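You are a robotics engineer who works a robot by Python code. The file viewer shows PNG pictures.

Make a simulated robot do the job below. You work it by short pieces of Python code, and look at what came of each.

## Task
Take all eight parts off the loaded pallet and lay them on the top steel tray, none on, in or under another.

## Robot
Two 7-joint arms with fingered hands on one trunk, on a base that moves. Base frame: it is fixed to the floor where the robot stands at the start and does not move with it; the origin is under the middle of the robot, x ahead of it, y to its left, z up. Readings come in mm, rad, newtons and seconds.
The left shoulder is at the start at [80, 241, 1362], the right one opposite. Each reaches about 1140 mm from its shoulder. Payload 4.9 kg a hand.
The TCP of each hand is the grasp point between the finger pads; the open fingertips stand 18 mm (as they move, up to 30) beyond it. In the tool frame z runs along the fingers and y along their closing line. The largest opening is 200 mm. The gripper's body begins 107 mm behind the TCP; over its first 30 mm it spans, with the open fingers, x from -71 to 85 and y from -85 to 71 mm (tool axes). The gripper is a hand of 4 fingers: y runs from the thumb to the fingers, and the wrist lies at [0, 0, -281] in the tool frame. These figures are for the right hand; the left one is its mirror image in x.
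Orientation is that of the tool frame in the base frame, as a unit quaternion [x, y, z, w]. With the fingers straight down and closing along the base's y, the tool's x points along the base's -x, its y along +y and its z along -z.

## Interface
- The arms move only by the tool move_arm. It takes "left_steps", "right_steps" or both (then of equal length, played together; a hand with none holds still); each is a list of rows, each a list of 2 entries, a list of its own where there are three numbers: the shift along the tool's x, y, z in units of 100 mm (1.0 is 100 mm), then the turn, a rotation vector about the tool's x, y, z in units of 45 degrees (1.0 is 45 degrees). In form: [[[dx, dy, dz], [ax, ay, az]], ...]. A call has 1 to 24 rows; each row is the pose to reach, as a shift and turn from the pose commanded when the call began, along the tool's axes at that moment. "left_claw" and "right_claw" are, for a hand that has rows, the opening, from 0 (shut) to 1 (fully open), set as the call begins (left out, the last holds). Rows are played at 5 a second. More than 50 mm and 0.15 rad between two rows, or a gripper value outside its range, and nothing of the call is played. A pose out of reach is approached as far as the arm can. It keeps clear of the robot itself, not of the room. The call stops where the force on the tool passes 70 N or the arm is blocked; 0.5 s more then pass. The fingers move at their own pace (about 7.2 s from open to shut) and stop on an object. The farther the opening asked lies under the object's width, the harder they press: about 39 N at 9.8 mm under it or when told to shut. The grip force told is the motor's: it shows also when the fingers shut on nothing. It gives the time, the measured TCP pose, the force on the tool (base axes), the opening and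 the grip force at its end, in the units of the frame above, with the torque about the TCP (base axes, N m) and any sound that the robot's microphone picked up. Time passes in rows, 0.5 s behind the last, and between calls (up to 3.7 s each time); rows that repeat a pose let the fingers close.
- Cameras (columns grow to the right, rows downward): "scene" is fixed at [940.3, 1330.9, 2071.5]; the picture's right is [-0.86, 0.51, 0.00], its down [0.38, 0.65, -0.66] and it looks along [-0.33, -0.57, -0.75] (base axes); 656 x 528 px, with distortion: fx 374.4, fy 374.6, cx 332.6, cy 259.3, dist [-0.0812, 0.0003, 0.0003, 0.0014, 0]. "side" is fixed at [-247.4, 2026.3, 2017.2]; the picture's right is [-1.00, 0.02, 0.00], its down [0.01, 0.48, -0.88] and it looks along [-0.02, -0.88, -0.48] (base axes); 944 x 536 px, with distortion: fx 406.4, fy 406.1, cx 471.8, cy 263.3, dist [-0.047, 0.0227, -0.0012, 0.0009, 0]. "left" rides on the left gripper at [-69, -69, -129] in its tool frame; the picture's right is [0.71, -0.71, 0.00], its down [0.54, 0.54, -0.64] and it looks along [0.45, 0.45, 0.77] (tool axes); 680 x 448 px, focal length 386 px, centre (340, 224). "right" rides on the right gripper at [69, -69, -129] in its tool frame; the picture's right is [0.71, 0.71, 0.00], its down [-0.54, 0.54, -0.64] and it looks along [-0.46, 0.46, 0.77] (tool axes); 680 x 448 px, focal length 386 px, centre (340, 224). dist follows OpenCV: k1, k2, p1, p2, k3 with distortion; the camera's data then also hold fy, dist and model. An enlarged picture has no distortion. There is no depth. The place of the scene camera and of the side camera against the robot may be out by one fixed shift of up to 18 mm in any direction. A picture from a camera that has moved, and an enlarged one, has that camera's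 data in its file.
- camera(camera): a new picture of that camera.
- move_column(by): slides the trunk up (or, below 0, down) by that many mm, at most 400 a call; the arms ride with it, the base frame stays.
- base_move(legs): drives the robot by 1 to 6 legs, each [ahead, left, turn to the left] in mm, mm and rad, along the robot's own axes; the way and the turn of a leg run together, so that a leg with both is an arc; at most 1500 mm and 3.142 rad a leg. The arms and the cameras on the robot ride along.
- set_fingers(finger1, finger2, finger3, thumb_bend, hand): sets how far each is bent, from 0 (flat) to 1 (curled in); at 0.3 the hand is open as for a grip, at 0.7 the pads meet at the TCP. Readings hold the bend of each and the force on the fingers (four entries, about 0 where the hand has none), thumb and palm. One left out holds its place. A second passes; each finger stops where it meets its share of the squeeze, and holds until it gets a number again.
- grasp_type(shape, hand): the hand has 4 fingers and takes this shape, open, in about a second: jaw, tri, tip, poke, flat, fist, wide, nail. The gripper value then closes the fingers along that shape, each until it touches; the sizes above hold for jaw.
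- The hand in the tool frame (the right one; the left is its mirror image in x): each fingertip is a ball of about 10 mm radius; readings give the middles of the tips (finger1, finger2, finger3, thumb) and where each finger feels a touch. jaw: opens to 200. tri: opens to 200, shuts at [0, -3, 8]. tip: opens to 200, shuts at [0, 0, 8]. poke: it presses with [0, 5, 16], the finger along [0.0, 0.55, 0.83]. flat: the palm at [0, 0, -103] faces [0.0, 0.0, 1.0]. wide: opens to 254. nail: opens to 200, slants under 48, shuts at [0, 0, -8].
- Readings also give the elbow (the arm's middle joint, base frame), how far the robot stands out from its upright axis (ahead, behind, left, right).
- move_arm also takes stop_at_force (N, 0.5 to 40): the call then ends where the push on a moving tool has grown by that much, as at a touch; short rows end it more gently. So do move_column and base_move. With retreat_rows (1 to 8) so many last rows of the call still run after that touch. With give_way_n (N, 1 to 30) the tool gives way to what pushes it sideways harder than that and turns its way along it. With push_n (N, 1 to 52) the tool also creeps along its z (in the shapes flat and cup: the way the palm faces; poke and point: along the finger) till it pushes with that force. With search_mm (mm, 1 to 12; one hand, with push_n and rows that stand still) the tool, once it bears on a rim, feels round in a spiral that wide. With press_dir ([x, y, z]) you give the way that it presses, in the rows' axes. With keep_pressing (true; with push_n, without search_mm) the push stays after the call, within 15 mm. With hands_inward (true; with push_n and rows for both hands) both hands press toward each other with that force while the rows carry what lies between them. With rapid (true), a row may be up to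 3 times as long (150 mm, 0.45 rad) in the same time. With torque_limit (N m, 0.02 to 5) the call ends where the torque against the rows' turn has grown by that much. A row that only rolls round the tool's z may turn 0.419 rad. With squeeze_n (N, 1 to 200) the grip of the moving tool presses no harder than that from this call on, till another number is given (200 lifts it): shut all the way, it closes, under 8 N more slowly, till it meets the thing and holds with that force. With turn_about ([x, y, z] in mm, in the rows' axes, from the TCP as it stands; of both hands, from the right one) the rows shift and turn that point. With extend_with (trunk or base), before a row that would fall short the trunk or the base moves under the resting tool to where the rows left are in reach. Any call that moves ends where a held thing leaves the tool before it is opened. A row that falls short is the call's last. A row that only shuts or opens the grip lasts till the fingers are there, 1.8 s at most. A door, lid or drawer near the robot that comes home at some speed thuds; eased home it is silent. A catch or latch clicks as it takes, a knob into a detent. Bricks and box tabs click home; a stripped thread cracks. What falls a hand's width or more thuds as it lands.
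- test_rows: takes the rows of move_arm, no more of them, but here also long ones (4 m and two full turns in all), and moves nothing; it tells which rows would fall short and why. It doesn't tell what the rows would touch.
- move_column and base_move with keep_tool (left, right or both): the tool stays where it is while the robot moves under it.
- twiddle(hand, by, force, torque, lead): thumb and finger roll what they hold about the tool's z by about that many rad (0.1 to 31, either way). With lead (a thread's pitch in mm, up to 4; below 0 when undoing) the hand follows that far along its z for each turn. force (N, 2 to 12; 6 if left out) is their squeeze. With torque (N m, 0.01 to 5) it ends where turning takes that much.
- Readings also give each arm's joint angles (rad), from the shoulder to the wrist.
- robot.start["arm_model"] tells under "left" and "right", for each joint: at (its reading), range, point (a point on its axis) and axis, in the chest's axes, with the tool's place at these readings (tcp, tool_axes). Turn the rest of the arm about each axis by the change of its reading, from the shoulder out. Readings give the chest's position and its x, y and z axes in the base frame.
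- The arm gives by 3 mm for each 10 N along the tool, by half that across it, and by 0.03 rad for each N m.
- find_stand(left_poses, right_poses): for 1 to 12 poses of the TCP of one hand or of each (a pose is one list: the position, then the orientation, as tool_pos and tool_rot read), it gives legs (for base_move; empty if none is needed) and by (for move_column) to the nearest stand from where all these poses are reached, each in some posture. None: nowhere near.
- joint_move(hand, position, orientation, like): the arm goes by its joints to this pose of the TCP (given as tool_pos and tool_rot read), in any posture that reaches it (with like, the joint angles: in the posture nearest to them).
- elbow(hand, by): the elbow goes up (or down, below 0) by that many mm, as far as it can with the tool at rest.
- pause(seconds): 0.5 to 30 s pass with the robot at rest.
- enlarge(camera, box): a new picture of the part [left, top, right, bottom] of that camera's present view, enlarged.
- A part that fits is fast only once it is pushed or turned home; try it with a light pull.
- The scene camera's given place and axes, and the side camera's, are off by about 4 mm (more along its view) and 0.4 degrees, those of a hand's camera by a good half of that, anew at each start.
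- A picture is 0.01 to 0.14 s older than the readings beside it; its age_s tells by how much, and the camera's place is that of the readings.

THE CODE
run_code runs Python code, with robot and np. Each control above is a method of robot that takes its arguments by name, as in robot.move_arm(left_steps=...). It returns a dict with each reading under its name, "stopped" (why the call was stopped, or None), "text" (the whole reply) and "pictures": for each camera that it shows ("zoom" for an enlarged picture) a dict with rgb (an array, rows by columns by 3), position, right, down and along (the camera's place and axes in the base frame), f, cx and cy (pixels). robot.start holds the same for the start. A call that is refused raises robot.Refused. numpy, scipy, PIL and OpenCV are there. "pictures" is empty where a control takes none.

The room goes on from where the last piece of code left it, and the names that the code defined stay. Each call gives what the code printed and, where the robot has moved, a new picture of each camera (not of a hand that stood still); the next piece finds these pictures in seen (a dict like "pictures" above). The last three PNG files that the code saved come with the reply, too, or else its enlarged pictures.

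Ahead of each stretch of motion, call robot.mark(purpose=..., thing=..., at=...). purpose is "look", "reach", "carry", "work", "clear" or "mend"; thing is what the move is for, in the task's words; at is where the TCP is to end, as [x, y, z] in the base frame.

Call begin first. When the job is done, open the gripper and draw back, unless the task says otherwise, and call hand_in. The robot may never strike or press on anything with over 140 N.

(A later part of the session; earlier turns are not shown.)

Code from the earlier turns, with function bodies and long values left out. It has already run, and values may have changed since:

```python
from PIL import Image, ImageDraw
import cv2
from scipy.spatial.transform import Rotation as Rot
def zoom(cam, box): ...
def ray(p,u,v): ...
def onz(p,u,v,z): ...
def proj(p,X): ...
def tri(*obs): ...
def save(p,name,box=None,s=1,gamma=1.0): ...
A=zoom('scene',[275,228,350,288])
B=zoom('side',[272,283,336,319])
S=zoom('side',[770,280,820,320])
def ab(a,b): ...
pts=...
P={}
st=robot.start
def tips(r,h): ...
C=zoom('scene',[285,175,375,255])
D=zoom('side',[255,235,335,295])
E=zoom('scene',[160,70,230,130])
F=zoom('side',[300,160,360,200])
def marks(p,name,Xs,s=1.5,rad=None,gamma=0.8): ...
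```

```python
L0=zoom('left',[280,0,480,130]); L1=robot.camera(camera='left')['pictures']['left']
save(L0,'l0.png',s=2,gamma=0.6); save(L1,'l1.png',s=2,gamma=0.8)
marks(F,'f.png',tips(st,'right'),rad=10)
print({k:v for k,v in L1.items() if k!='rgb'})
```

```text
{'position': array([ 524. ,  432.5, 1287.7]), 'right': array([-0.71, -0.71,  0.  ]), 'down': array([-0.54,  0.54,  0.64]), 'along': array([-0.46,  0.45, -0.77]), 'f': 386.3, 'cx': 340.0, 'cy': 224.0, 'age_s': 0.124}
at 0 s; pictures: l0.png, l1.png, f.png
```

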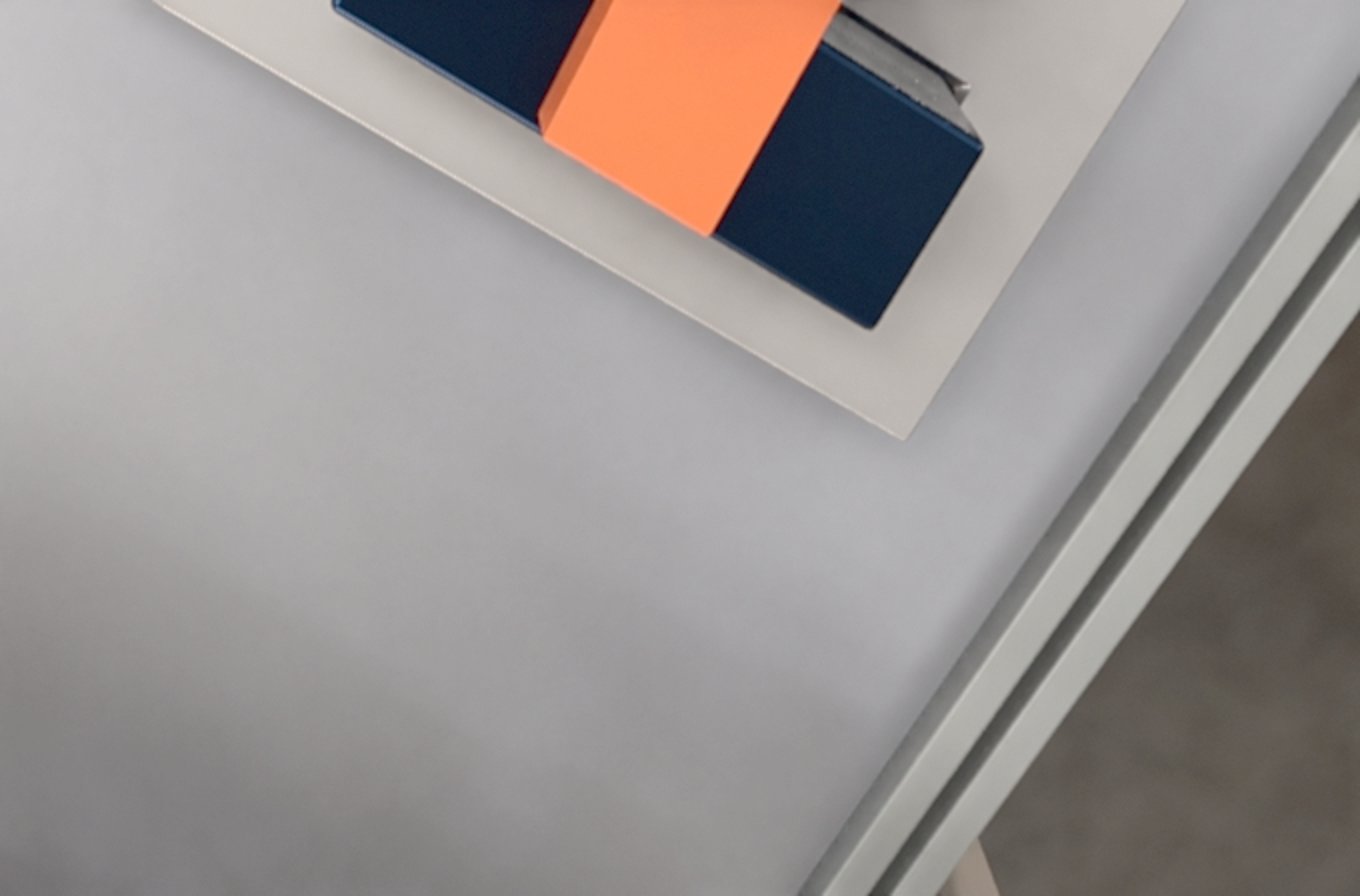

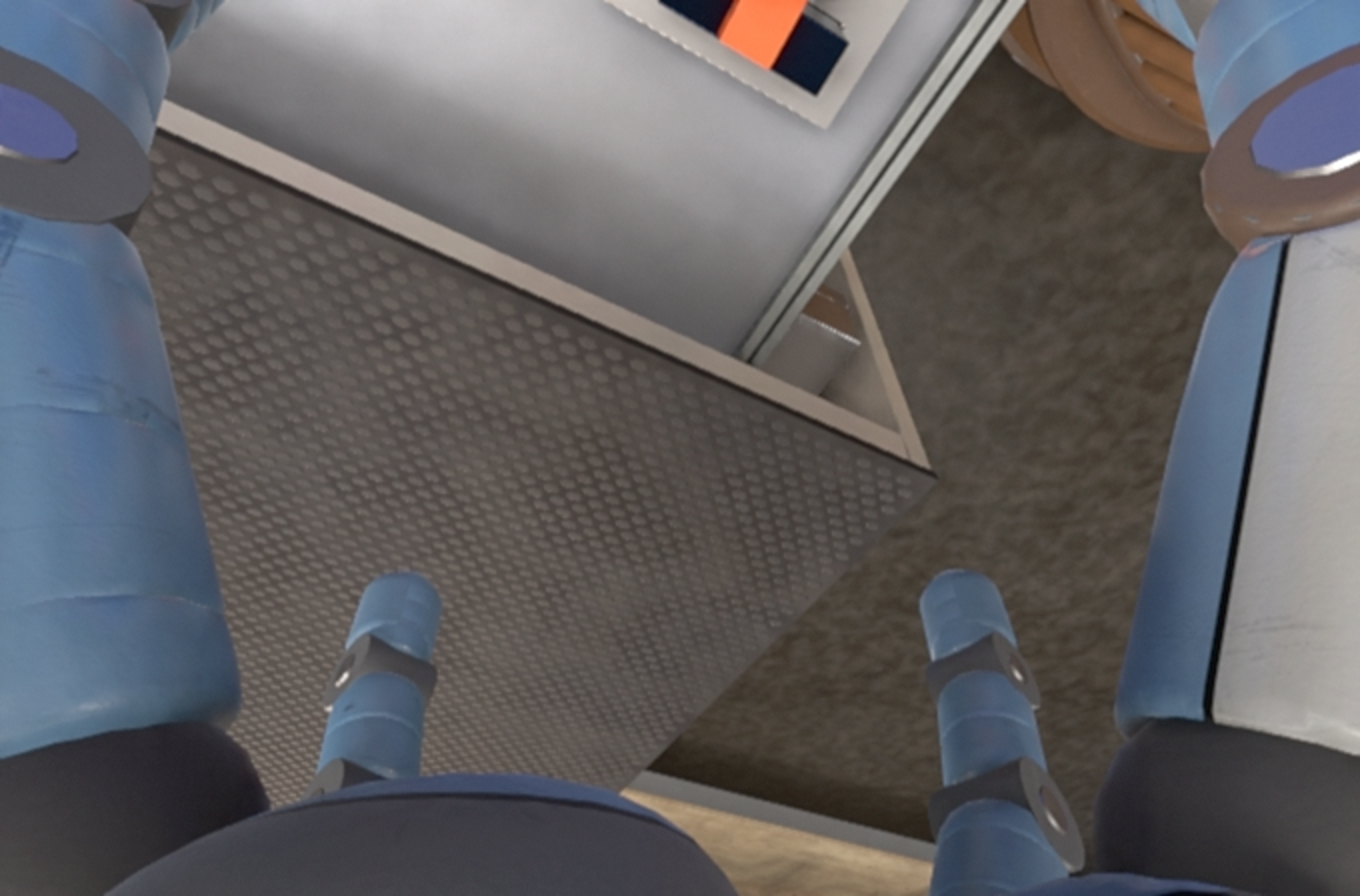

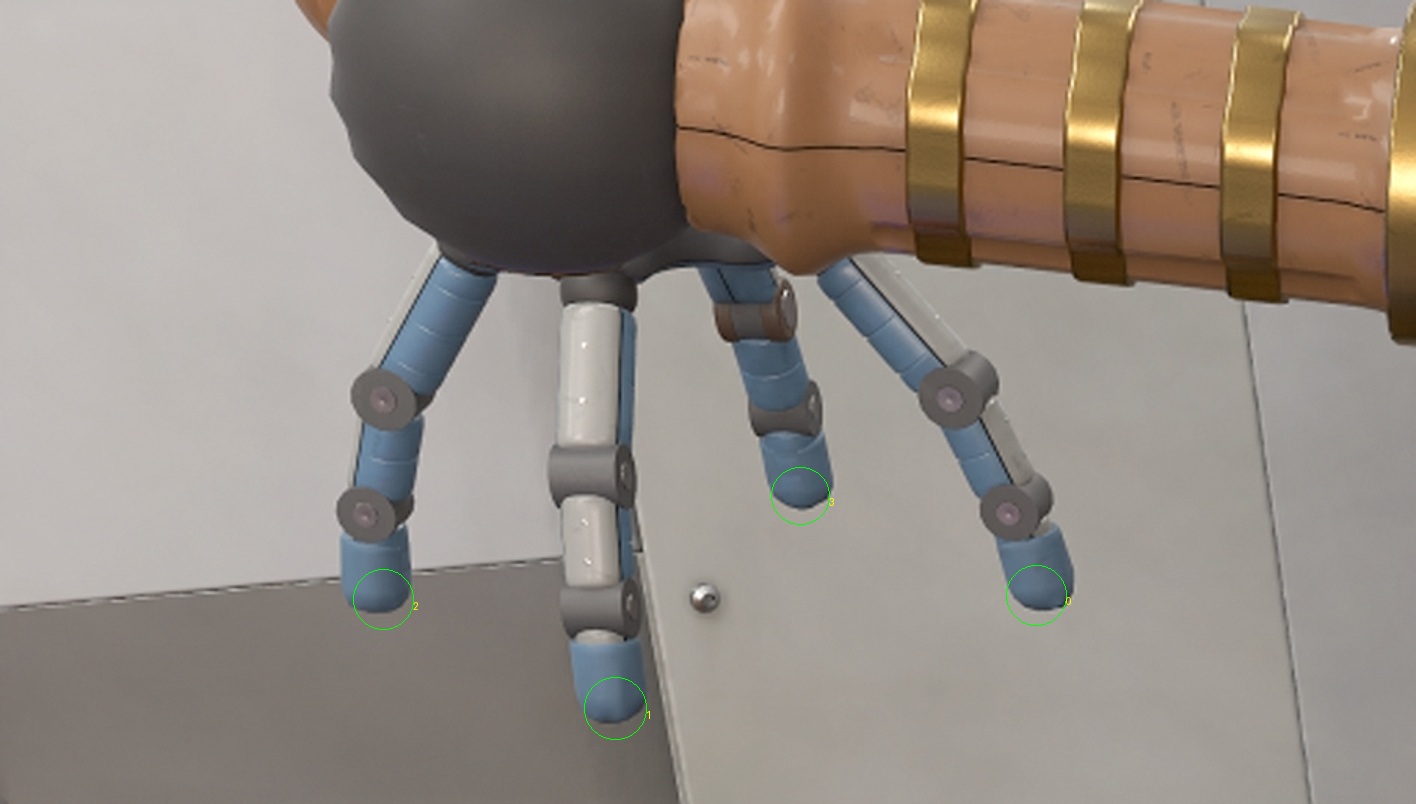

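```python
from scipy.optimize import least_squares
def corr(p,x):
    q=dict(p); R=Rot.from_rotvec(x[3:6])
    q['position']=np.array(p['position'])+x[:3]
    for k in('right','down','along'): q[k]=R.apply(p[k])
    return q
def corrh(p,x):  # in the camera's own axes
    M=np.array([p['right'],p['down'],p['along']]).T
    return corr(p,np.r_[M@x[:3],M@x[3:6]])
tl=tips(st,'left');tr=tips(st,'right')
known=[('scene',C,tl[0],(239,592)),('scene',C,tl[1],(676,672)),('scene',C,tl[2],(772,375)),
('scene',E,tr[2],(245,609)),('scene',E,tr[1],(588,657)),('scene',E,tr[0],(766,479)),('scene',E,tr[3],(436,433)),
('side',D,tl[0],(444,460)),('side',D,tl[1],(662,639)),('side',D,tl[2],(1135,456)),('side',D,tl[3],(903,298)),
('side',F,tr[2],(378,583)),('side',F,tr[1],(611,692)),('side',F,tr[0],(1040,580)),('side',F,tr[3],(799,479))]
obs=[]
for k,(a,b) in pts.items():
    obs+= [('scene',A,k,np.array(a)/2),('side',B,k,np.array(b)/1.5)]
obs+=[('left',L0,'strapN_+y_+x',np.array((546,139))/2),('left',L0,'strapN_+y_-x',np.array((709,237))/2),('left',L0,'bN+ -x+y',np.array((873,329))/2),('left',L0,'bN+ +x+y',np.array((333,9))/2),
('left',L0,'bN+ -x-y',np.array((984,146))/2),('scene',A,'bN+ -x-y',np.array((997,348))/2),('side',B,'bN+ -x-y',np.array((1092,388))/1.5),
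('left',L0,'pal -x+y',np.array((905,441))/2),('scene',A,'pal -x+y',np.array((1168,460))/2)]
P['bN+ -x-y']=np.array([420,436,958.]);P['pal -x+y']=np.array([390,470,932.])
def BA(obs,known,P):
    names=sorted({o[2] for o in obs})
    def res(x):
        cx={'scene':np.r_[x[0:3]+x[18:21],x[3:6]],'side':np.r_[x[6:9]+x[18:21],x[9:12]],'left':x[12:18]}
        X=dict(zip(names,x[21:].reshape(-1,3)))
        out=[x[0:3]/4,x[3:6]/0.006,x[6:9]/4,x[9:12]/0.006,x[12:15]/2,x[15:18]/0.0035,x[18:21]/9]
        cache={}
        def cp(c,p):
            if id(p) not in cache: cache[id(p)]=(corrh if c=='left' else corr)(p,cx[c])
            return cache[id(p)]
        for c,p,Xk,uv in known:
            q=cp(c,p); dist=np.linalg.norm(Xk-q['position'])
            out.append((proj(q,Xk)-np.array(uv)/1.5)*dist/p['f']/1.5)
        for c,p,k,uv in obs:
            q=cp(c,p); dist=np.linalg.norm(P[k]-p['position'])
            out.append((proj(q,X[k])-uv)*dist/p['f']/0.4)
        return np.concatenate(out)
    x0=np.r_[np.zeros(21),np.concatenate([P[k] for k in names])]
    s=least_squares(res,x0,x_scale='jac'); x=s.x
    cx={'scene':np.r_[x[0:3]+x[18:21],x[3:6]],'side':np.r_[x[6:9]+x[18:21],x[9:12]],'left':x[12:18]}
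    cov=np.linalg.inv(s.jac.T@s.jac)
    print('cost',s.cost,len(s.fun),'sd',np.sqrt(np.diag(cov))[21:24])
    return cx,dict(zip(names,x[21:].reshape(-1,3)))
CX,P2=BA(obs,known,P)
for k,v in CX.items(): print(k,v[:3],np.degrees(v[3:]))
for k,v in P2.items(): print(k,v)
Ac=corr(A,CX['scene']);Bc=corr(B,CX['side'])
```

```text
cost 14.727416457196597 165 sd [0.83 1.21 1.24]
scene [-2.37  6.72 -8.82] [ 0.19 -0.34  0.05]
side [ 0.72  4.37 -6.97] [-0.11  0.18  0.03]
left [-0.2   0.83  2.33] [-0.09 -0.06  0.02]
bF+ +x+y [576.79 511.81 947.44]
bF+ +x-y [583.55 490.09 947.48]
bF+ -x+y [506.34 489.28 946.51]
bF+ -x-y [512.87 467.96 946.64]
bF- +x+y [597.57 443.11 947.51]
bF- +x-y [604.58 421.3  947.46]
bF- -x+y [527.11 420.75 946.34]
bF- -x-y [533.79 399.27 946.77]
bN+ +x+y [485.32 483.38 946.83]
bN+ +x-y [491.86 462.21 947.18]
bN+ -x+y [414.77 461.6  945.97]
bN+ -x-y [421.36 439.79 945.76]
bN- +x+y [505.94 414.71 946.81]
bN- +x-y [512.7  393.38 947.12]
bN- -x-y [442.04 371.7  946.8 ]
nutF [555.6  455.44 977.22]
nutN [463.98 427.37 976.87]
pal +x-y [627.45 412.8  920.36]
pal -x+y [391.82 469.7  918.9 ]
pal -x-y [427.85 351.37 919.27]
strapF_+y_+x [552.54 502.3  958.54]
strapF_+y_-x [531.46 495.62 958.02]
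strapF_-y_-x [558.33 408.38 958.71]
strapN_+y_+x [460.83 474.08 958.02]
strapN_+y_-x [439.79 467.75 957.93]
strapN_-y_-x [466.43 380.68 958.7 ]
at 0 s; pictures: none, as the robot has not moved
```

```python
def sc(box): return corr(zoom('scene',box),CX['scene'])
def sd(box): return corr(zoom('side',box),CX['side'])
def vert(p,X,u,v):
    # height where the vertical through X meets pixel
    zs=np.arange(X[2]-80,X[2]+40,0.1); pr=proj(p,np.c_[np.full(len(zs),X[0]),np.full(len(zs),X[1]),zs])
    e=np.linalg.norm(pr-[u,v],axis=1); return zs[e.argmin()],e.min()
c=onz(Ac,536/2,977/2,920); print('pal +x+y',c,vert(Ac,c,538/2,1026/2))
print(vert(Ac,P2['pal +x-y'],161/2,735/2),vert(Ac,P2['pal -x+y'],1167/2,506/2))
print('mat corner',tri((Ac,483/2,168/2),(Bc,1177/1.5,162/1.5)))
print('block base',vert(Ac,P2['bF+ +x+y'],551/2,894/2),'strap bottom',vert(Ac,P2['strapF_+y_+x'],623/2,743/2))
for k,uv in dict(l=(434,524),r=(579,524),t=(506,466),b=(506,579)).items(): print(k,np.linalg.norm(onz(Ac,uv[0]/2,uv[1]/2,977.2)-P2['nutF']))
c=onz(Ac,506/2,579/2,977.2); print('nut bottom',vert(Ac,c,508/2,609/2))
G=sc([330,205,410,275]);H=sd([320,280,380,320]); L1c=corrh(L1,CX['left'])
save(G,'g.png',s=1.5,gamma=0.6);save(H,'h.png',s=1,gamma=0.6)
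W=sc([150,170,400,380])
th=np.arctan2(*(P2['nutF']-P2['nutN'])[[1,0]]); print(np.degrees(th))
eu=np.array([np.cos(th),np.sin(th),0]);ev=np.array([-np.sin(th),np.cos(th),0]);ez=np.array([0,0,1.])
O=(P2['nutF']+P2['nutN'])/2;O[2]=0
def uvz(X): d=np.array(X)-O; return np.array([d@eu,d@ev,d@ez]).T
def W3(u,v,z): return O+u*eu+v*ev+z*ez
def ortho(p,z,ur,vr,s,name,gamma=0.8,step=50):
    us=np.arange(ur[0],ur[1],1/s);vs=np.arange(vr[1],vr[0],-1/s);U,V=np.meshgrid(us,vs)
    X=O+U.reshape(-1,1)*eu+V.reshape(-1,1)*ev+z*ez; pr=proj(p,X).astype(np.float32)
    im=cv2.remap(p['rgb'],pr[:,0].reshape(U.shape)-.5,pr[:,1].reshape(U.shape)-.5,cv2.INTER_CUBIC)
    im=Image.fromarray((255*(im/255.)**gamma).astype(np.uint8));d=ImageDraw.Draw(im,'RGBA')
    for u in range(int(np.ceil(ur[0]/step))*step,int(ur[1]),step): d.line([(u-ur[0])*s,0,(u-ur[0])*s,im.height],fill=(0,255,0,90)); d.text(((u-ur[0])*s+2,2),str(u),fill=(255,255,0))
    for v in range(int(np.ceil(vr[0]/step))*step,int(vr[1]),step): d.line([0,(vr[1]-v)*s,im.width,(vr[1]-v)*s],fill=(0,255,0,90)); d.text((2,(vr[1]-v)*s+2),str(v),fill=(255,255,0))
    im.save(name)
ortho(W,903,(-250,650),(-500,300),1.3,'o.png')
for k,v in P2.items(): print(k,uvz(v))
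```

```text
pal +x+y [590.97 530.48 920.  ] (np.float64(902.1000000000141), np.float64(1.503093495848225))
(np.float64(902.7609303457997), np.float64(0.9152878229745816)) (np.float64(902.5003321832166), np.float64(0.25528851754931986))
mat corner (array([468.62, 263.23, 884.34]), [6.5, 6.5])
block base (np.float64(919.7358997686749), np.float64(1.5468937030398833)) strap bottom (np.float64(947.5446838655619), np.float64(0.7002502578836689))
l 15.851891288783326
r 16.253106493924665
t 16.76993809492795
b 16.572733918246907
nut bottom (np.float64(967.0000000000159), np.float64(0.5782291395195628))
17.02926995273345
bF+ +x+y [ 84.68  47.69 947.44]
bF+ +x-y [ 84.78  24.95 947.48]
bF+ -x+y [ 10.72  46.78 946.51]
bF+ -x-y [ 10.72  24.49 946.64]
bF- +x+y [ 84.43 -24.08 947.51]
bF- +x-y [ 84.74 -46.98 947.46]
bF- -x+y [ 10.51 -24.82 946.34]
bF- -x-y [ 10.6  -47.31 946.77]
bN+ +x+y [-11.11  47.3  946.83]
bN+ +x-y [-11.05  25.14 947.18]
bN+ -x+y [-84.94  47.14 945.97]
bN+ -x-y [-85.03  24.35 945.76]
bN- +x+y [-11.5  -24.4  946.81]
bN- +x-y [-11.29 -46.77 947.12]
bN- -x-y [-85.19 -46.81 946.8 ]
nutF [ 47.91   0.   977.22]
nutN [-47.91   0.   976.87]
pal +x-y [104.12 -61.81 920.36]
pal -x+y [-104.52   61.6   918.9 ]
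pal -x-y [-104.72  -62.09  919.27]
strapF_+y_+x [ 58.71  45.71 958.54]
strapF_+y_-x [ 36.6   45.49 958.02]
strapF_-y_-x [ 36.74 -45.79 958.71]
strapN_+y_+x [-37.25  45.58 958.02]
strapN_+y_-x [-59.21  45.69 957.93]
strapN_-y_-x [-59.25 -45.36 958.7 ]
at 0 s; pictures: g.png, h.png, o.png
```

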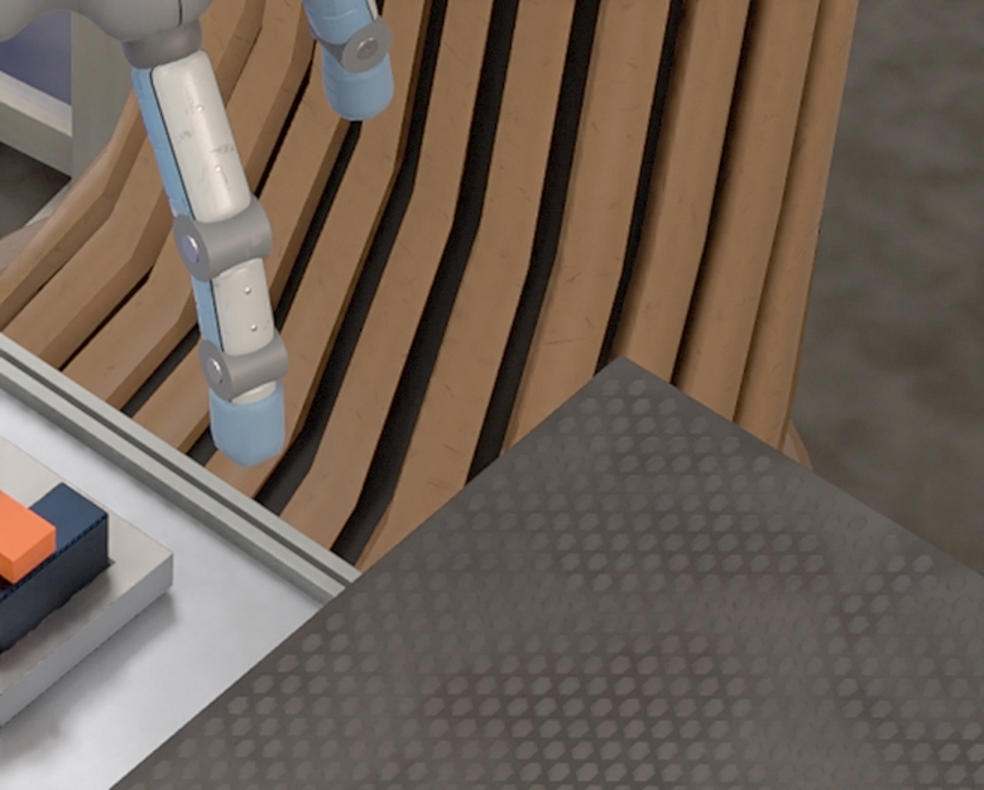

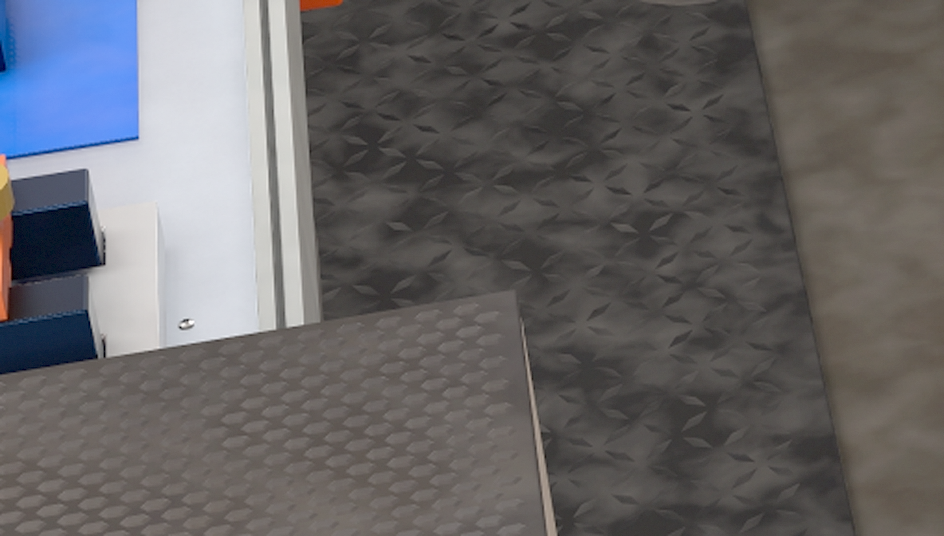

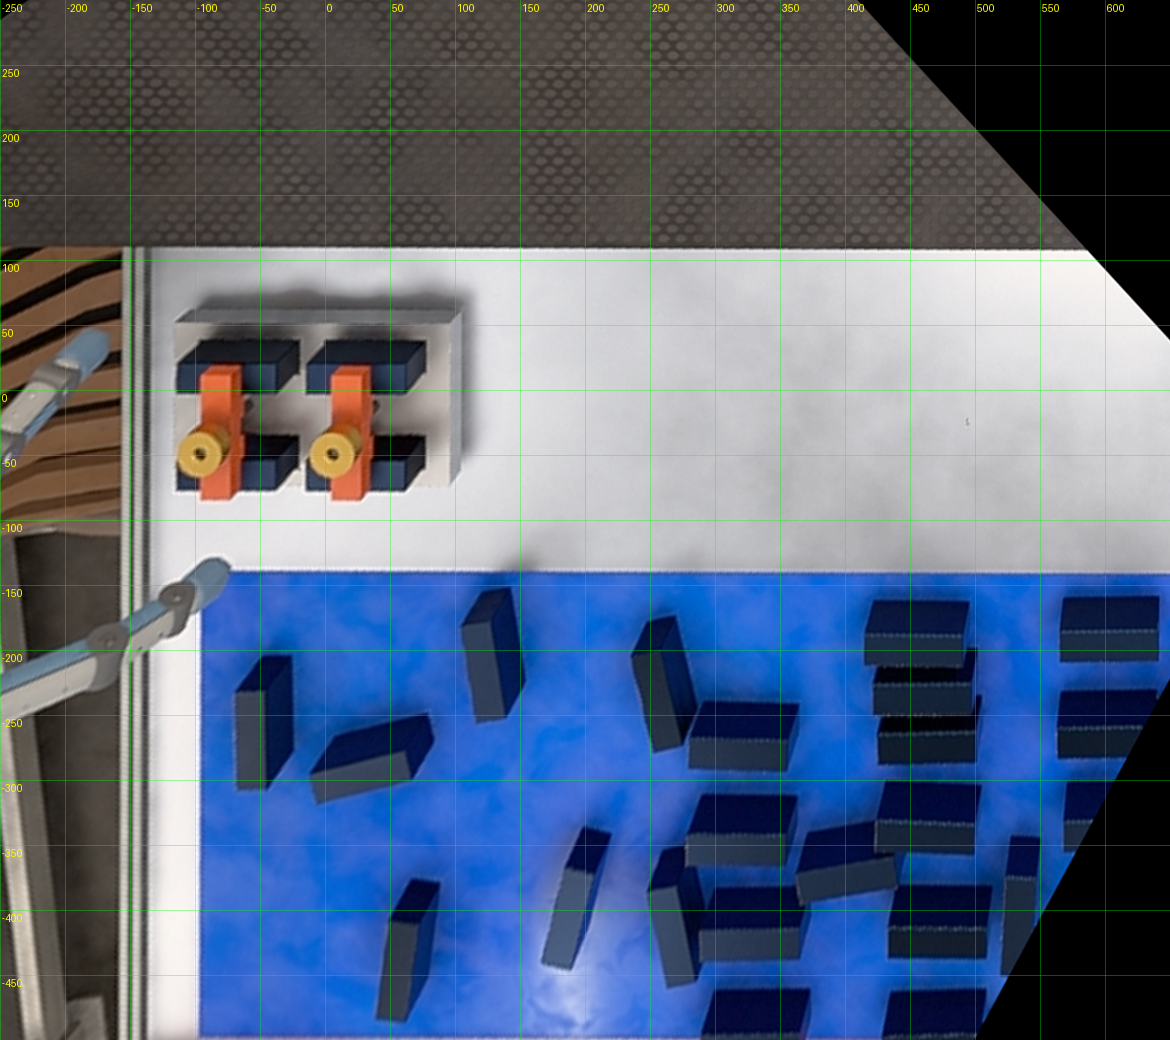

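```python
X,e=tri((G,622/1.5,355/1.5),(H,514,290),(L1c,938/2,477/2)); print(X,uvz(X),e)
print(uvz(onz(L1c,80,66,X[2])))
print('mat corner', uvz(onz(Bc,1177/1.5,162/1.5,903)))
def Rdown(yaw): return Rot.from_euler('z',yaw)*Rot.from_quat([0,1,0,0])
cur={'p':np.array(st['left_tool_pos']),'R':Rot.from_quat(st['left_tool_rot'])}
def row(p,R,c=None):
    c=c or cur
    return [list(map(float,c['R'].inv().apply(np.array(p)-c['p'])/100)), list(map(float,(c['R'].inv()*R).as_rotvec()/(np.pi/4)))]
for yw in (0,-90,90,-180,179):
    rows=[row(W3(48,0,1060),Rdown((th+np.radians(yw))/2))]+[row(W3(*q),Rdown(th+np.radians(yw))) for q in [(48,0,1040),(48,0,975),(-48,36,940),(-48,-36,940),(48,36,940),(200,0,915),(350,-60,915),(400,40,915)]]
    try: print(yw,robot.test_rows(left_steps=rows)['text'])
    except Exception as ex: print(yw,ex)
```

```text
[243.74 528.31 997.4 ] [-228.94  161.01  997.4 ] [0.9, 0.5, 0.6]
[133.48 160.82 997.4 ]
mat corner [ -97.18 -137.35  903.  ]
0 left hand would fall short: row 9 (row 9: the arm is stretched; short by 49.0 mm and 0.0 rad; no clear posture reaches the last pose from here; it does with the base 100.0 mm ahead and 0.0 to the left; it does with the tool turned by [0.471, -0.244, 0.0] rad about the base axes; with extend_with the robot looks for a place from which the rows are in reach)
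left fingertips at the last pose, as now bent (base frame): [[984.0, 628.0, 908.0], [847.0, 701.0, 908.0], [774.0, 564.0, 908.0], [911.0, 491.0, 908.0]]
-90 left hand would fall short: row 9 (row 9: the arm is stretched; short by 49.0 mm and 0.0 rad; no clear posture reaches the last pose from here; it does with the base 100.0 mm ahead and 0.0 to the left; it does with the tool turned by [0.471, -0.244, 0.0] rad about the base axes; with extend_with the robot looks for a place from which the rows are in reach)
left fingertips at the last pose, as now bent (base frame): [[911.0, 491.0, 908.0], [984.0, 628.0, 908.0], [847.0, 701.0, 908.0], [774.0, 564.0, 908.0]]
90 left hand would fall short: row 1, 2, 3, 4, 5, 6, 7, 8, 9 (row 1: joint 6, 7 at its end (1 is at the shoulder); short by 10.0 mm and 0.07 rad; no clear posture reaches the last pose from here; it does with the base 100.0 mm ahead and 0.0 to the left; it does with the tool turned by [0.157, -0.506, 0.0] rad about the base axes; with extend_with the robot looks for a place from which the rows are in reach)
left fingertips at the last pose, as now bent (base frame): [[847.0, 701.0, 908.0], [774.0, 564.0, 908.0], [911.0, 491.0, 908.0], [984.0, 628.0, 908.0]]
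-180 left hand would fall short: row 9 (row 9: the arm is stretched; short by 47.0 mm and 0.0 rad; no clear posture reaches the last pose from here; it does with the base 100.0 mm ahead and 0.0 to the left; it does with the tool turned by [0.471, -0.244, 0.0] rad about the base axes; with extend_with the robot looks for a place from which the rows are in reach)
left fingertips at the last pose, as now bent (base frame): [[774.0, 564.0, 908.0], [911.0, 491.0, 908.0], [984.0, 628.0, 908.0], [847.0, 701.0, 908.0]]
179 left hand would fall short: row 1, 2, 9 (row 1: joint 2, 7 at its end (1 is at the shoulder); short by 65.0 mm and 0.75 rad; no clear posture reaches the last pose from here; it does with the base 100.0 mm ahead and 0.0 to the left; it does with the tool turned by [0.454, -0.262, 0.0] rad about the base axes; with extend_with the robot looks for a place from which the rows are in reach)
left fingertips at the last pose, as now bent (base frame): [[773.0, 565.0, 908.0], [909.0, 490.0, 908.0], [985.0, 626.0, 908.0], [849.0, 702.0, 908.0]]
at 0 s; pictures: scene, side
```

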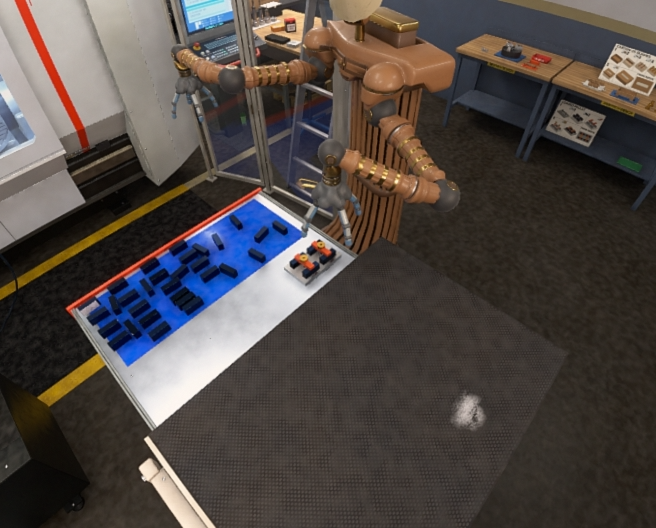

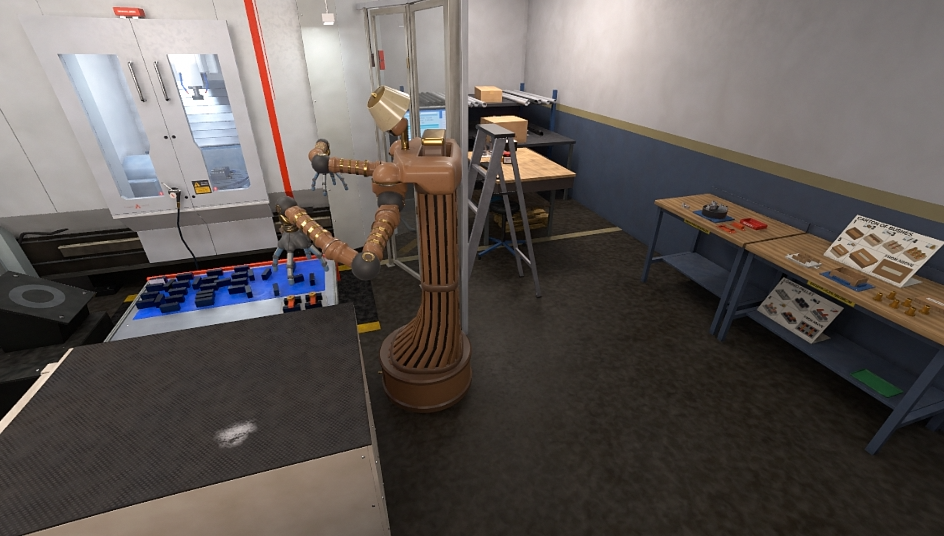

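```python
from scipy.spatial.transform import Slerp
R0=Rdown(th)
def smooth(wps,rad=25):
    wps=[np.array(w,float) for w in wps]; out=[wps[0]]
    for i in range(1,len(wps)-1):
        a,b,c=wps[i-1],wps[i],wps[i+1]
        la=np.linalg.norm(a-b);lc=np.linalg.norm(c-b)
        p0=b+(a-b)/la*min(rad,la*(0.95 if i==1 else .5)); p2=b+(c-b)/lc*min(rad,lc*(0.95 if i==len(wps)-2 else .5))
        for t in np.linspace(0,1,12): out.append((1-t)**2*p0+2*t*(1-t)*b+t*t*p2)
    out.append(wps[-1]); return np.array(out)
def plan(wps,R=None,step=28,n=None,rad=25,nmin=3):
    R=cur['R'] if R is None else R
    pl=smooth([cur['p']]+list(wps),rad); s=np.r_[0,np.cumsum(np.linalg.norm(np.diff(pl,axis=0),axis=1))]
    ang=(cur['R'].inv()*R).magnitude()
    n=n or int(min(24,max(nmin,np.ceil(s[-1]*1.5/step),np.ceil(ang*1.5/0.13))))
    t=np.arange(1,n+1)/n; e=np.clip(3*t**2-2*t**3,0,1)
    sl=Slerp([0,1],Rot.concatenate([cur['R'],R]))
    ps=np.array([np.interp(e*s[-1],s,pl[:,k]) for k in range(3)]).T
    return ps,[sl(x) for x in e]
def show(r):
    print('t',r['time'],'stop',r['stopped'],'uvz',uvz(r['left_tool_pos']),'rot err deg',np.degrees((Rot.from_quat(r['left_tool_rot'])*R0.inv()).as_rotvec()),'F',r['left_ft_force'],'T',r['left_wrist_torque'],'w',r['left_width'],'g',r['left_grasp_force'],'ff',r['left_finger forces'],[ (k,r[k]) for k in r if 'sound' in k or 'heard' in k])
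def go(wps,R=None,claw=None,step=28,n=None,rad=25,hold=0,pre=0,**kw):
    global last
    ps,Rs=plan(wps,R,step,n,rad)
    rows=[[[0,0,0],[0,0,0]]]*pre+[row(p,q) for p,q in zip(ps,Rs)]; rows+= [rows[-1]]*hold
    if claw is not None: kw['left_claw']=claw
    r=robot.move_arm(left_steps=rows,**kw); last=r
    if r['stopped']: sync(r)
    else: cur['p']=ps[-1];cur['R']=Rs[-1]
    show(r); return r
def sync(r):
    cur['p']=np.array(r['left_tool_pos']);cur['R']=Rot.from_quat(r['left_tool_rot'])
def mk(purpose,thing,at): robot.mark(purpose=purpose,thing=thing,at=[round(float(x),1) for x in at])
mk('reach','far nut on the loaded pallet',W3(48,0,980))
r=robot.grasp_type(shape='tip',hand='left'); print(r['text'])
r=go([W3(48,0,1080),W3(48,0,1025)],R0,claw=0.27,n=16,rad=50); print(r['text'])
```

```text
time: 0.9
left_tool_pos: [455.9, 502.8, 1157.4]
left_tool_rot: [0.0, 1.0, -0.001, 0.0]
left_ft_force: [-1.0, -0.6, 0.9]
left_wrist_torque: [-0.04, 0.01, -0.01]
left_width: 200.1
left_grasp_force: 0.0
left_shape: tip
left_bend: [0.0, 0.3, 0.0, 0.3]
left_finger forces: [0.0, 0.0, 0.1, 0.1, 0.0, 0.1]
left_fingertips: [[-139.6, -0.3, -7.9], [0.7, 110.4, 7.3], [139.4, 0.1, -8.2], [0.4, -109.9, 7.6]]
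left_joint angles: [1.569, 1.316, -1.206, 2.215, 1.576, -2.011, 2.171]
left_elbow: [118.1, 674.8, 1263.3]
right_tool_pos: [639.0, -582.6, 1159.3]
right_tool_rot: [0.0, 1.0, -0.001, -0.001]
right_ft_force: [-0.5, -0.1, -0.3]
right_wrist_torque: [0.0, 0.0, 0.0]
right_width: 199.5
right_grasp_force: 0.2
right_shape: jaw
right_bend: [0.3, 0.3, 0.3, 0.3]
right_finger forces: [0.0, 0.0, 0.0, 0.0, 0.0, 0.0]
right_fingertips: [[108.8, 0.2, 7.9], [0.5, 108.8, 8.4], [-108.5, -0.3, 7.5], [-0.2, -110.3, 8.3]]
right_joint angles: [-0.222, 1.721, 1.552, 1.611, 1.422, 1.583, 0.178]
right_elbow: [519.6, -183.8, 1429.2]
trunk travel left (down, up): [-380.0, 460.0]
robot x, y, heading: [0.5, 1.4, 0.003]
stands out: [759.0, 300.0, 765.0, 702.0]
chest position: [6.1, 1.7, 1361.5]
chest axes: [[1.0, 0.0, -0.004], [0.0, 1.0, -0.0013], [0.004, 0.0013, 1.0]]
t 5.2 stop None uvz [  45.69   -1.76 1026.9 ] rot err deg [0.1  0.13 0.22] F [0.1, 0.3, 0.5] T [-0.01, -0.02, 0.02] w 53.7 g 0.1 ff [0.0, 0.0, 0.0, 0.0, 0.1, 0.1] []
time: 5.2
left_tool_pos: [554.0, 453.1, 1026.9]
left_tool_rot: [-0.15, 0.989, 0.001, -0.001]
left_ft_force: [0.1, 0.3, 0.5]
left_wrist_torque: [-0.01, -0.02, 0.02]
left_width: 53.7
left_grasp_force: 0.1
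left_shape: tip
left_bend: [0.0, 0.59, 0.0, 0.59]
left_finger forces: [0.0, 0.0, 0.0, 0.0, 0.1, 0.1]
left_fingertips: [[-145.6, 0.2, -12.9], [0.4, 37.0, 7.4], [146.2, -0.5, -12.4], [-0.1, -37.5, 8.3]]
left_joint angles: [1.401, 1.412, -1.585, 2.054, 1.419, -1.63, 2.519]
left_elbow: [195.8, 669.1, 1292.4]
right_tool_pos: [638.9, -582.7, 1159.5]
right_tool_rot: [0.0, 1.0, -0.001, -0.001]
right_ft_force: [0.2, -0.9, 0.1]
right_wrist_torque: [0.04, 0.01, 0.02]
right_width: 199.5
right_grasp_force: 0.1
right_shape: jaw
right_bend: [0.3, 0.3, 0.3, 0.3]
right_finger forces: [0.0, 0.1, 0.0, 0.0, 0.1, 0.0]
right_fingertips: [[108.8, 0.2, 7.9], [0.5, 108.8, 8.4], [-108.5, -0.3, 7.5], [-0.2, -110.3, 8.3]]
right_joint angles: [-0.223, 1.721, 1.55, 1.614, 1.422, 1.583, 0.176]
right_elbow: [519.6, -183.8, 1429.2]
left joints allow a turn about the tool's z of: [5.411, -0.524]
trunk travel left (down, up): [-380.0, 460.0]
robot x, y, heading: [0.5, 1.4, 0.003]
stands out: [759.0, 300.0, 755.0, 702.0]
chest position: [5.7, 0.8, 1362.3]
chest axes: [[1.0, 0.0, -0.0044], [0.0, 1.0, -0.0012], [0.0044, 0.0012, 1.0]]
at 5 s; pictures: scene, left, side
```

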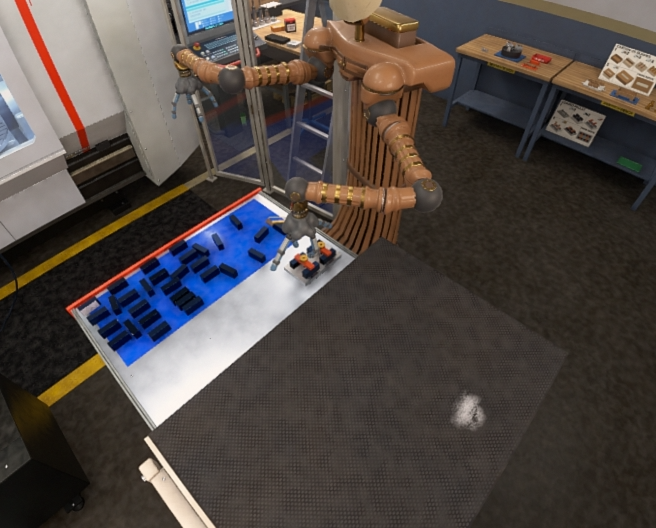

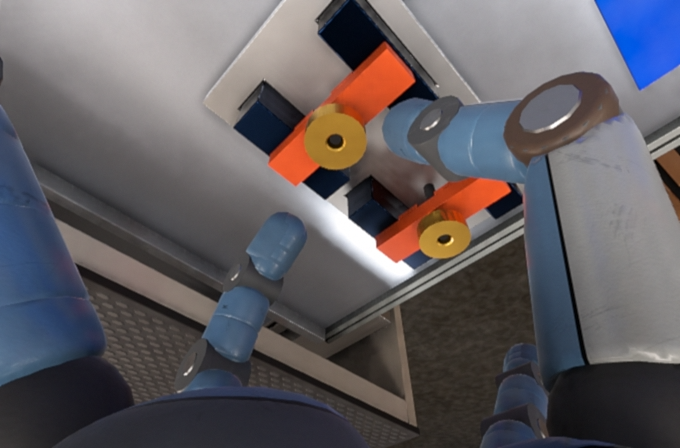

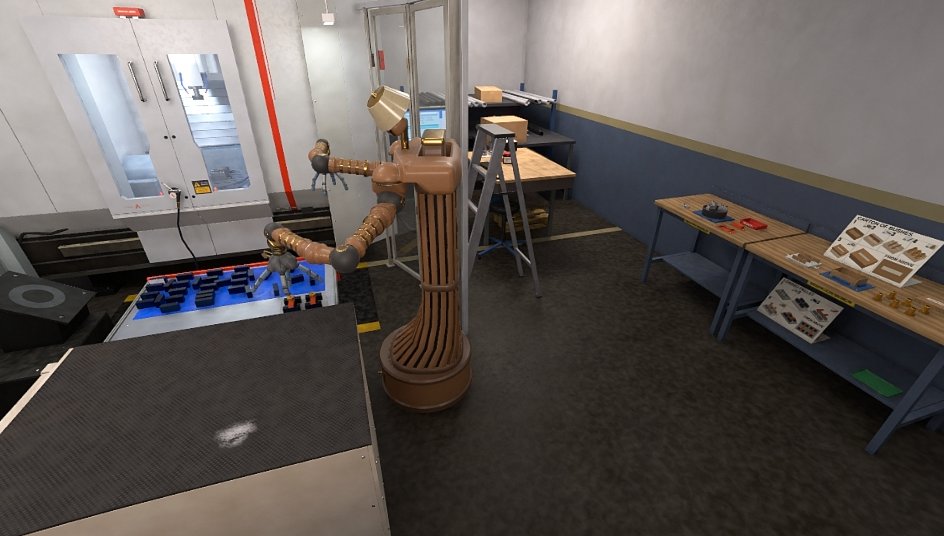

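```python
rr=robot.enlarge(camera='left',box=[190,20,500,270]); print(rr.keys()); L2=rr['pictures']['zoom']
marks(corrh(L2,CX['left']),'l2.png',list(P2.values()),s=2,gamma=0.7)
print(L2['position'])
C2=zoom('scene',[262,205,352,285]); D2=zoom('side',[250,260,330,315])
r1=last
marks(corr(C2,CX['scene']),'c.png',tips(last,'left'),rad=10); marks(corr(D2,CX['side']),'d.png',tips(last,'left'),rad=10)
```

```text
dict_keys(['stopped', 'text', '1.79 times; it has an f, cx and cy of its own', 'pictures'])
[ 640.1  407.7 1154.8]
at 5 s; pictures: l2.png, c.png, d.png
```

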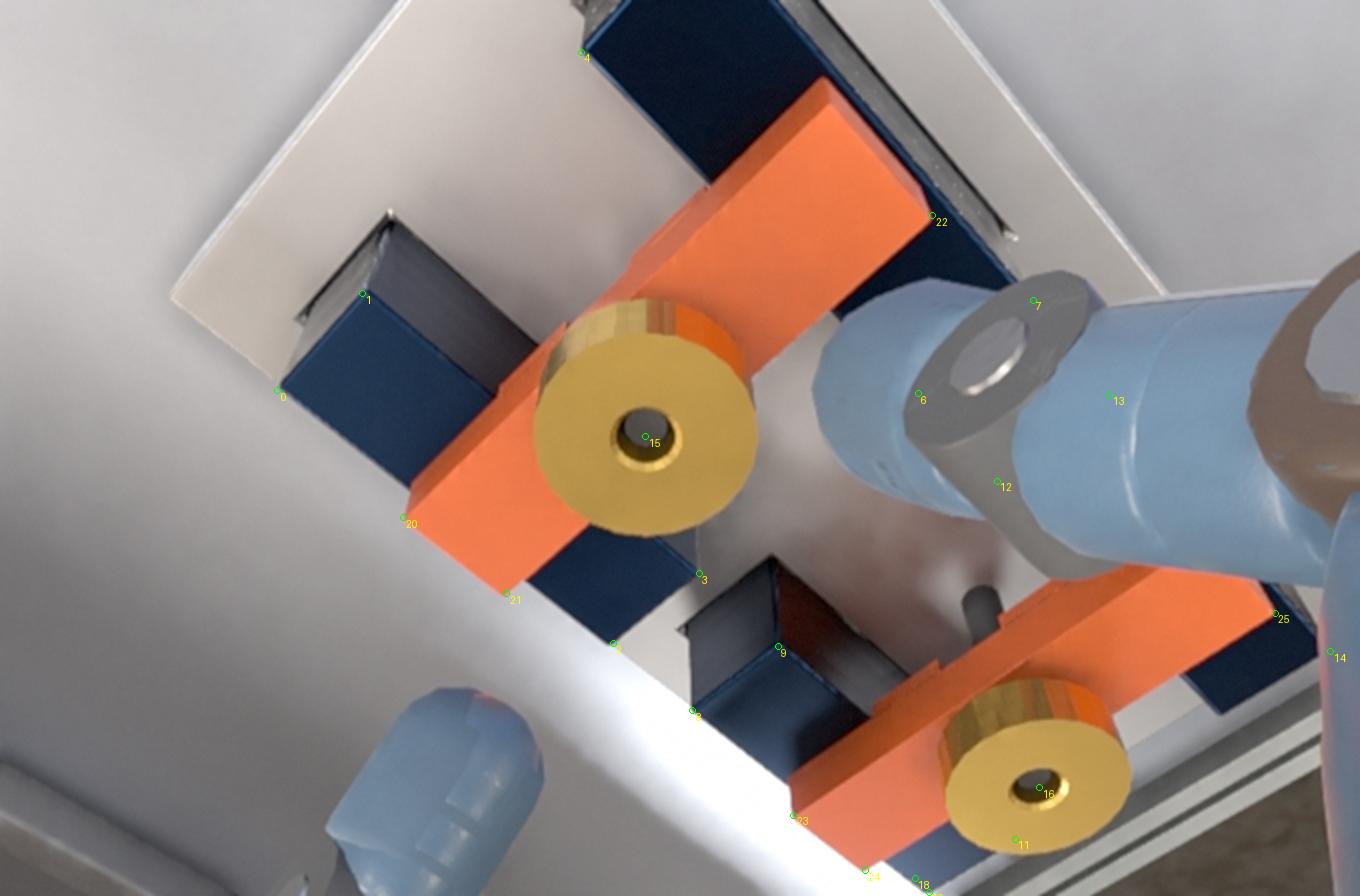

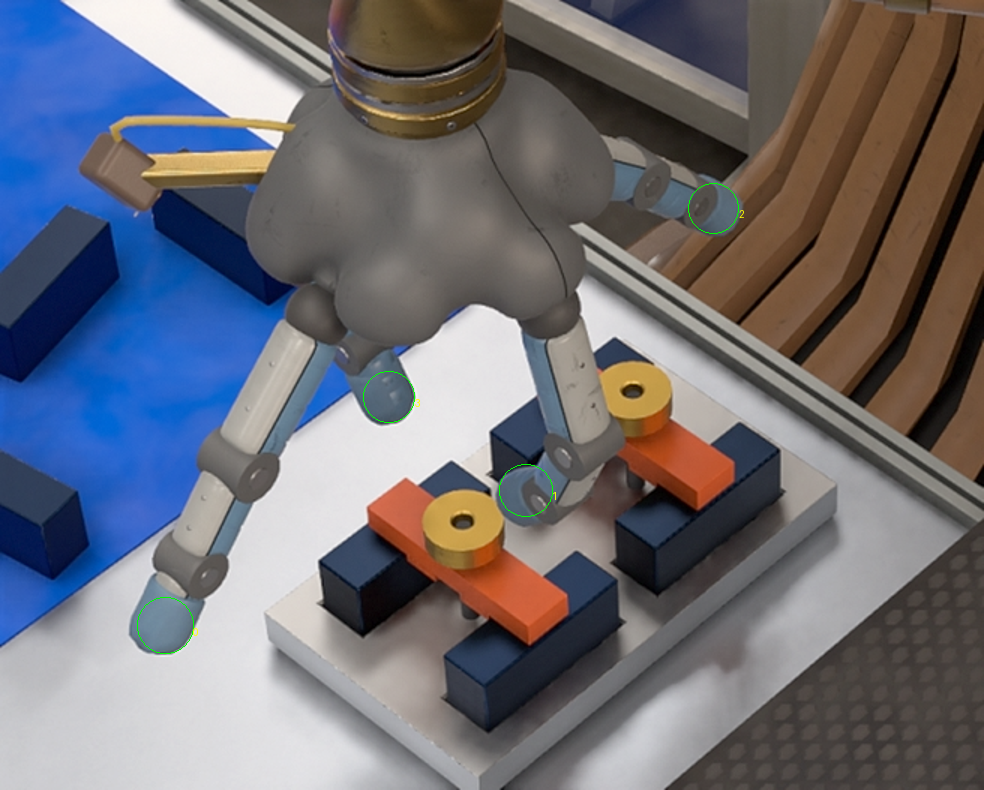

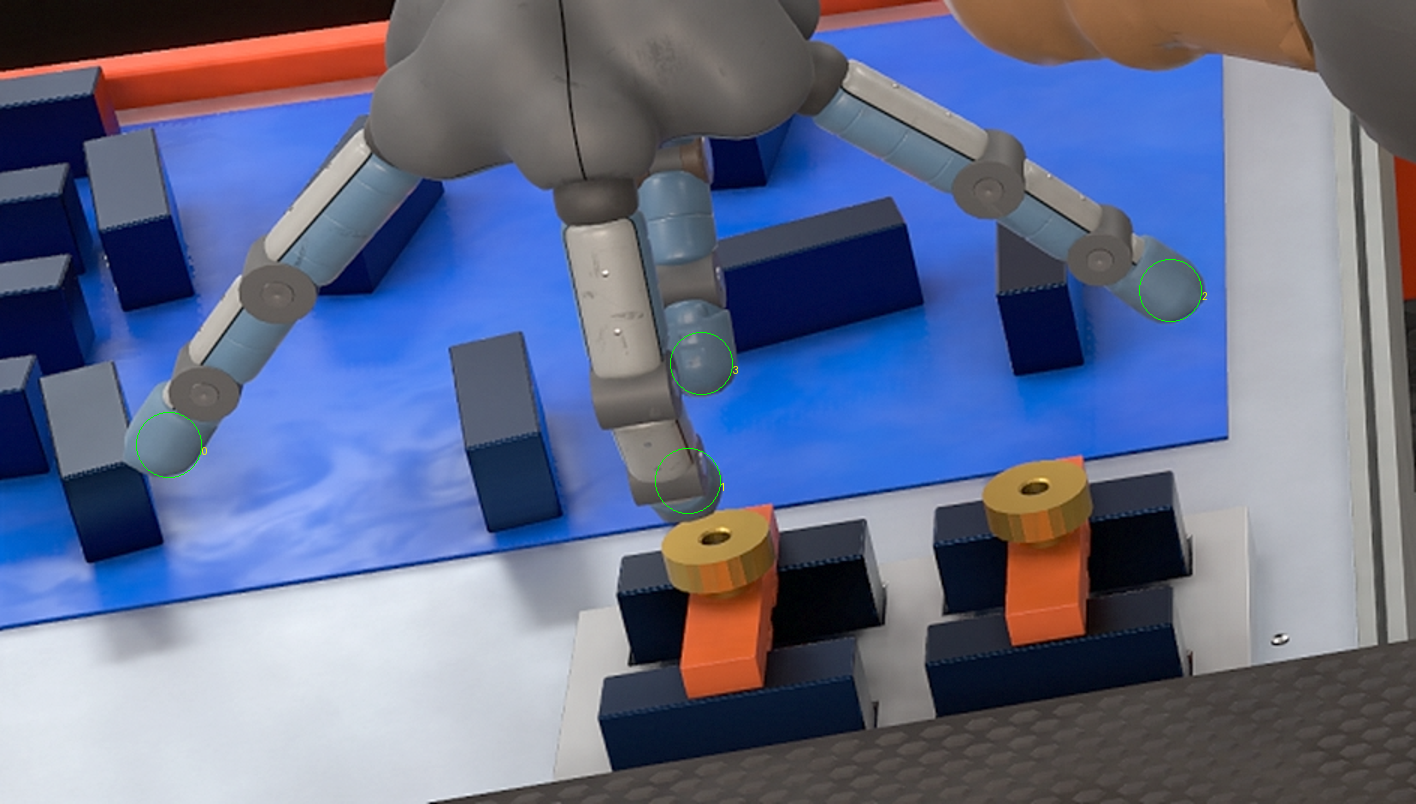

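```python
camoff=Rot.from_quat(st['left_tool_rot']).inv().apply(L1['position']-np.array(st['left_tool_pos']))
M0=Rot.from_matrix(np.array([L1['right'],L1['down'],L1['along']]).T); camrot=Rot.from_quat(st['left_tool_rot']).inv()*M0
def tcp_from(p):
    R=Rot.from_matrix(np.array([p['right'],p['down'],p['along']]).T)*camrot.inv()
    return p['position']-R.apply(camoff),R
print(uvz(tcp_from(L2)[0]))
r=go([W3(48.7,0,980.5)],claw=0.22,step=14,hold=1)
L3=zoom('left',[240,140,440,290]); print(uvz(tcp_from(L3)[0]))
marks(corrh(L3,CX['left']),'l3.png',[P2['nutF'],r['left_tool_pos']]+list(tips(r,'left')[[1,3]]),s=1.5)
A3=sc([275,228,350,288]);B3=sd([272,283,336,319]); save(A3,'a.png',s=1.3,gamma=.7);save(B3,'b.png',gamma=.7)
print(uvz(tips(r,'left')))
```

```text
[  46.23    0.64 1024.93]
t 6.9 stop None uvz [ 46.9   -1.92 989.6 ] rot err deg [ 0.7  -0.01 -0.12] F [-0.5, -3.7, 21.1] T [0.35, 0.13, 0.01] w 44.9 g 0.0 ff [0.0, 21.5, 0.0, 0.0, 0.0, 0.1] []
[ 47.6   -1.48 987.58]
[[ 192.45   -2.18 1003.05]
 [  46.25   19.4   988.14]
 [ -99.35   -2.26 1001.45]
 [  47.17  -32.93  981.34]]
at 7 s; pictures: scene, left, side, l3.png, a.png, b.png
```

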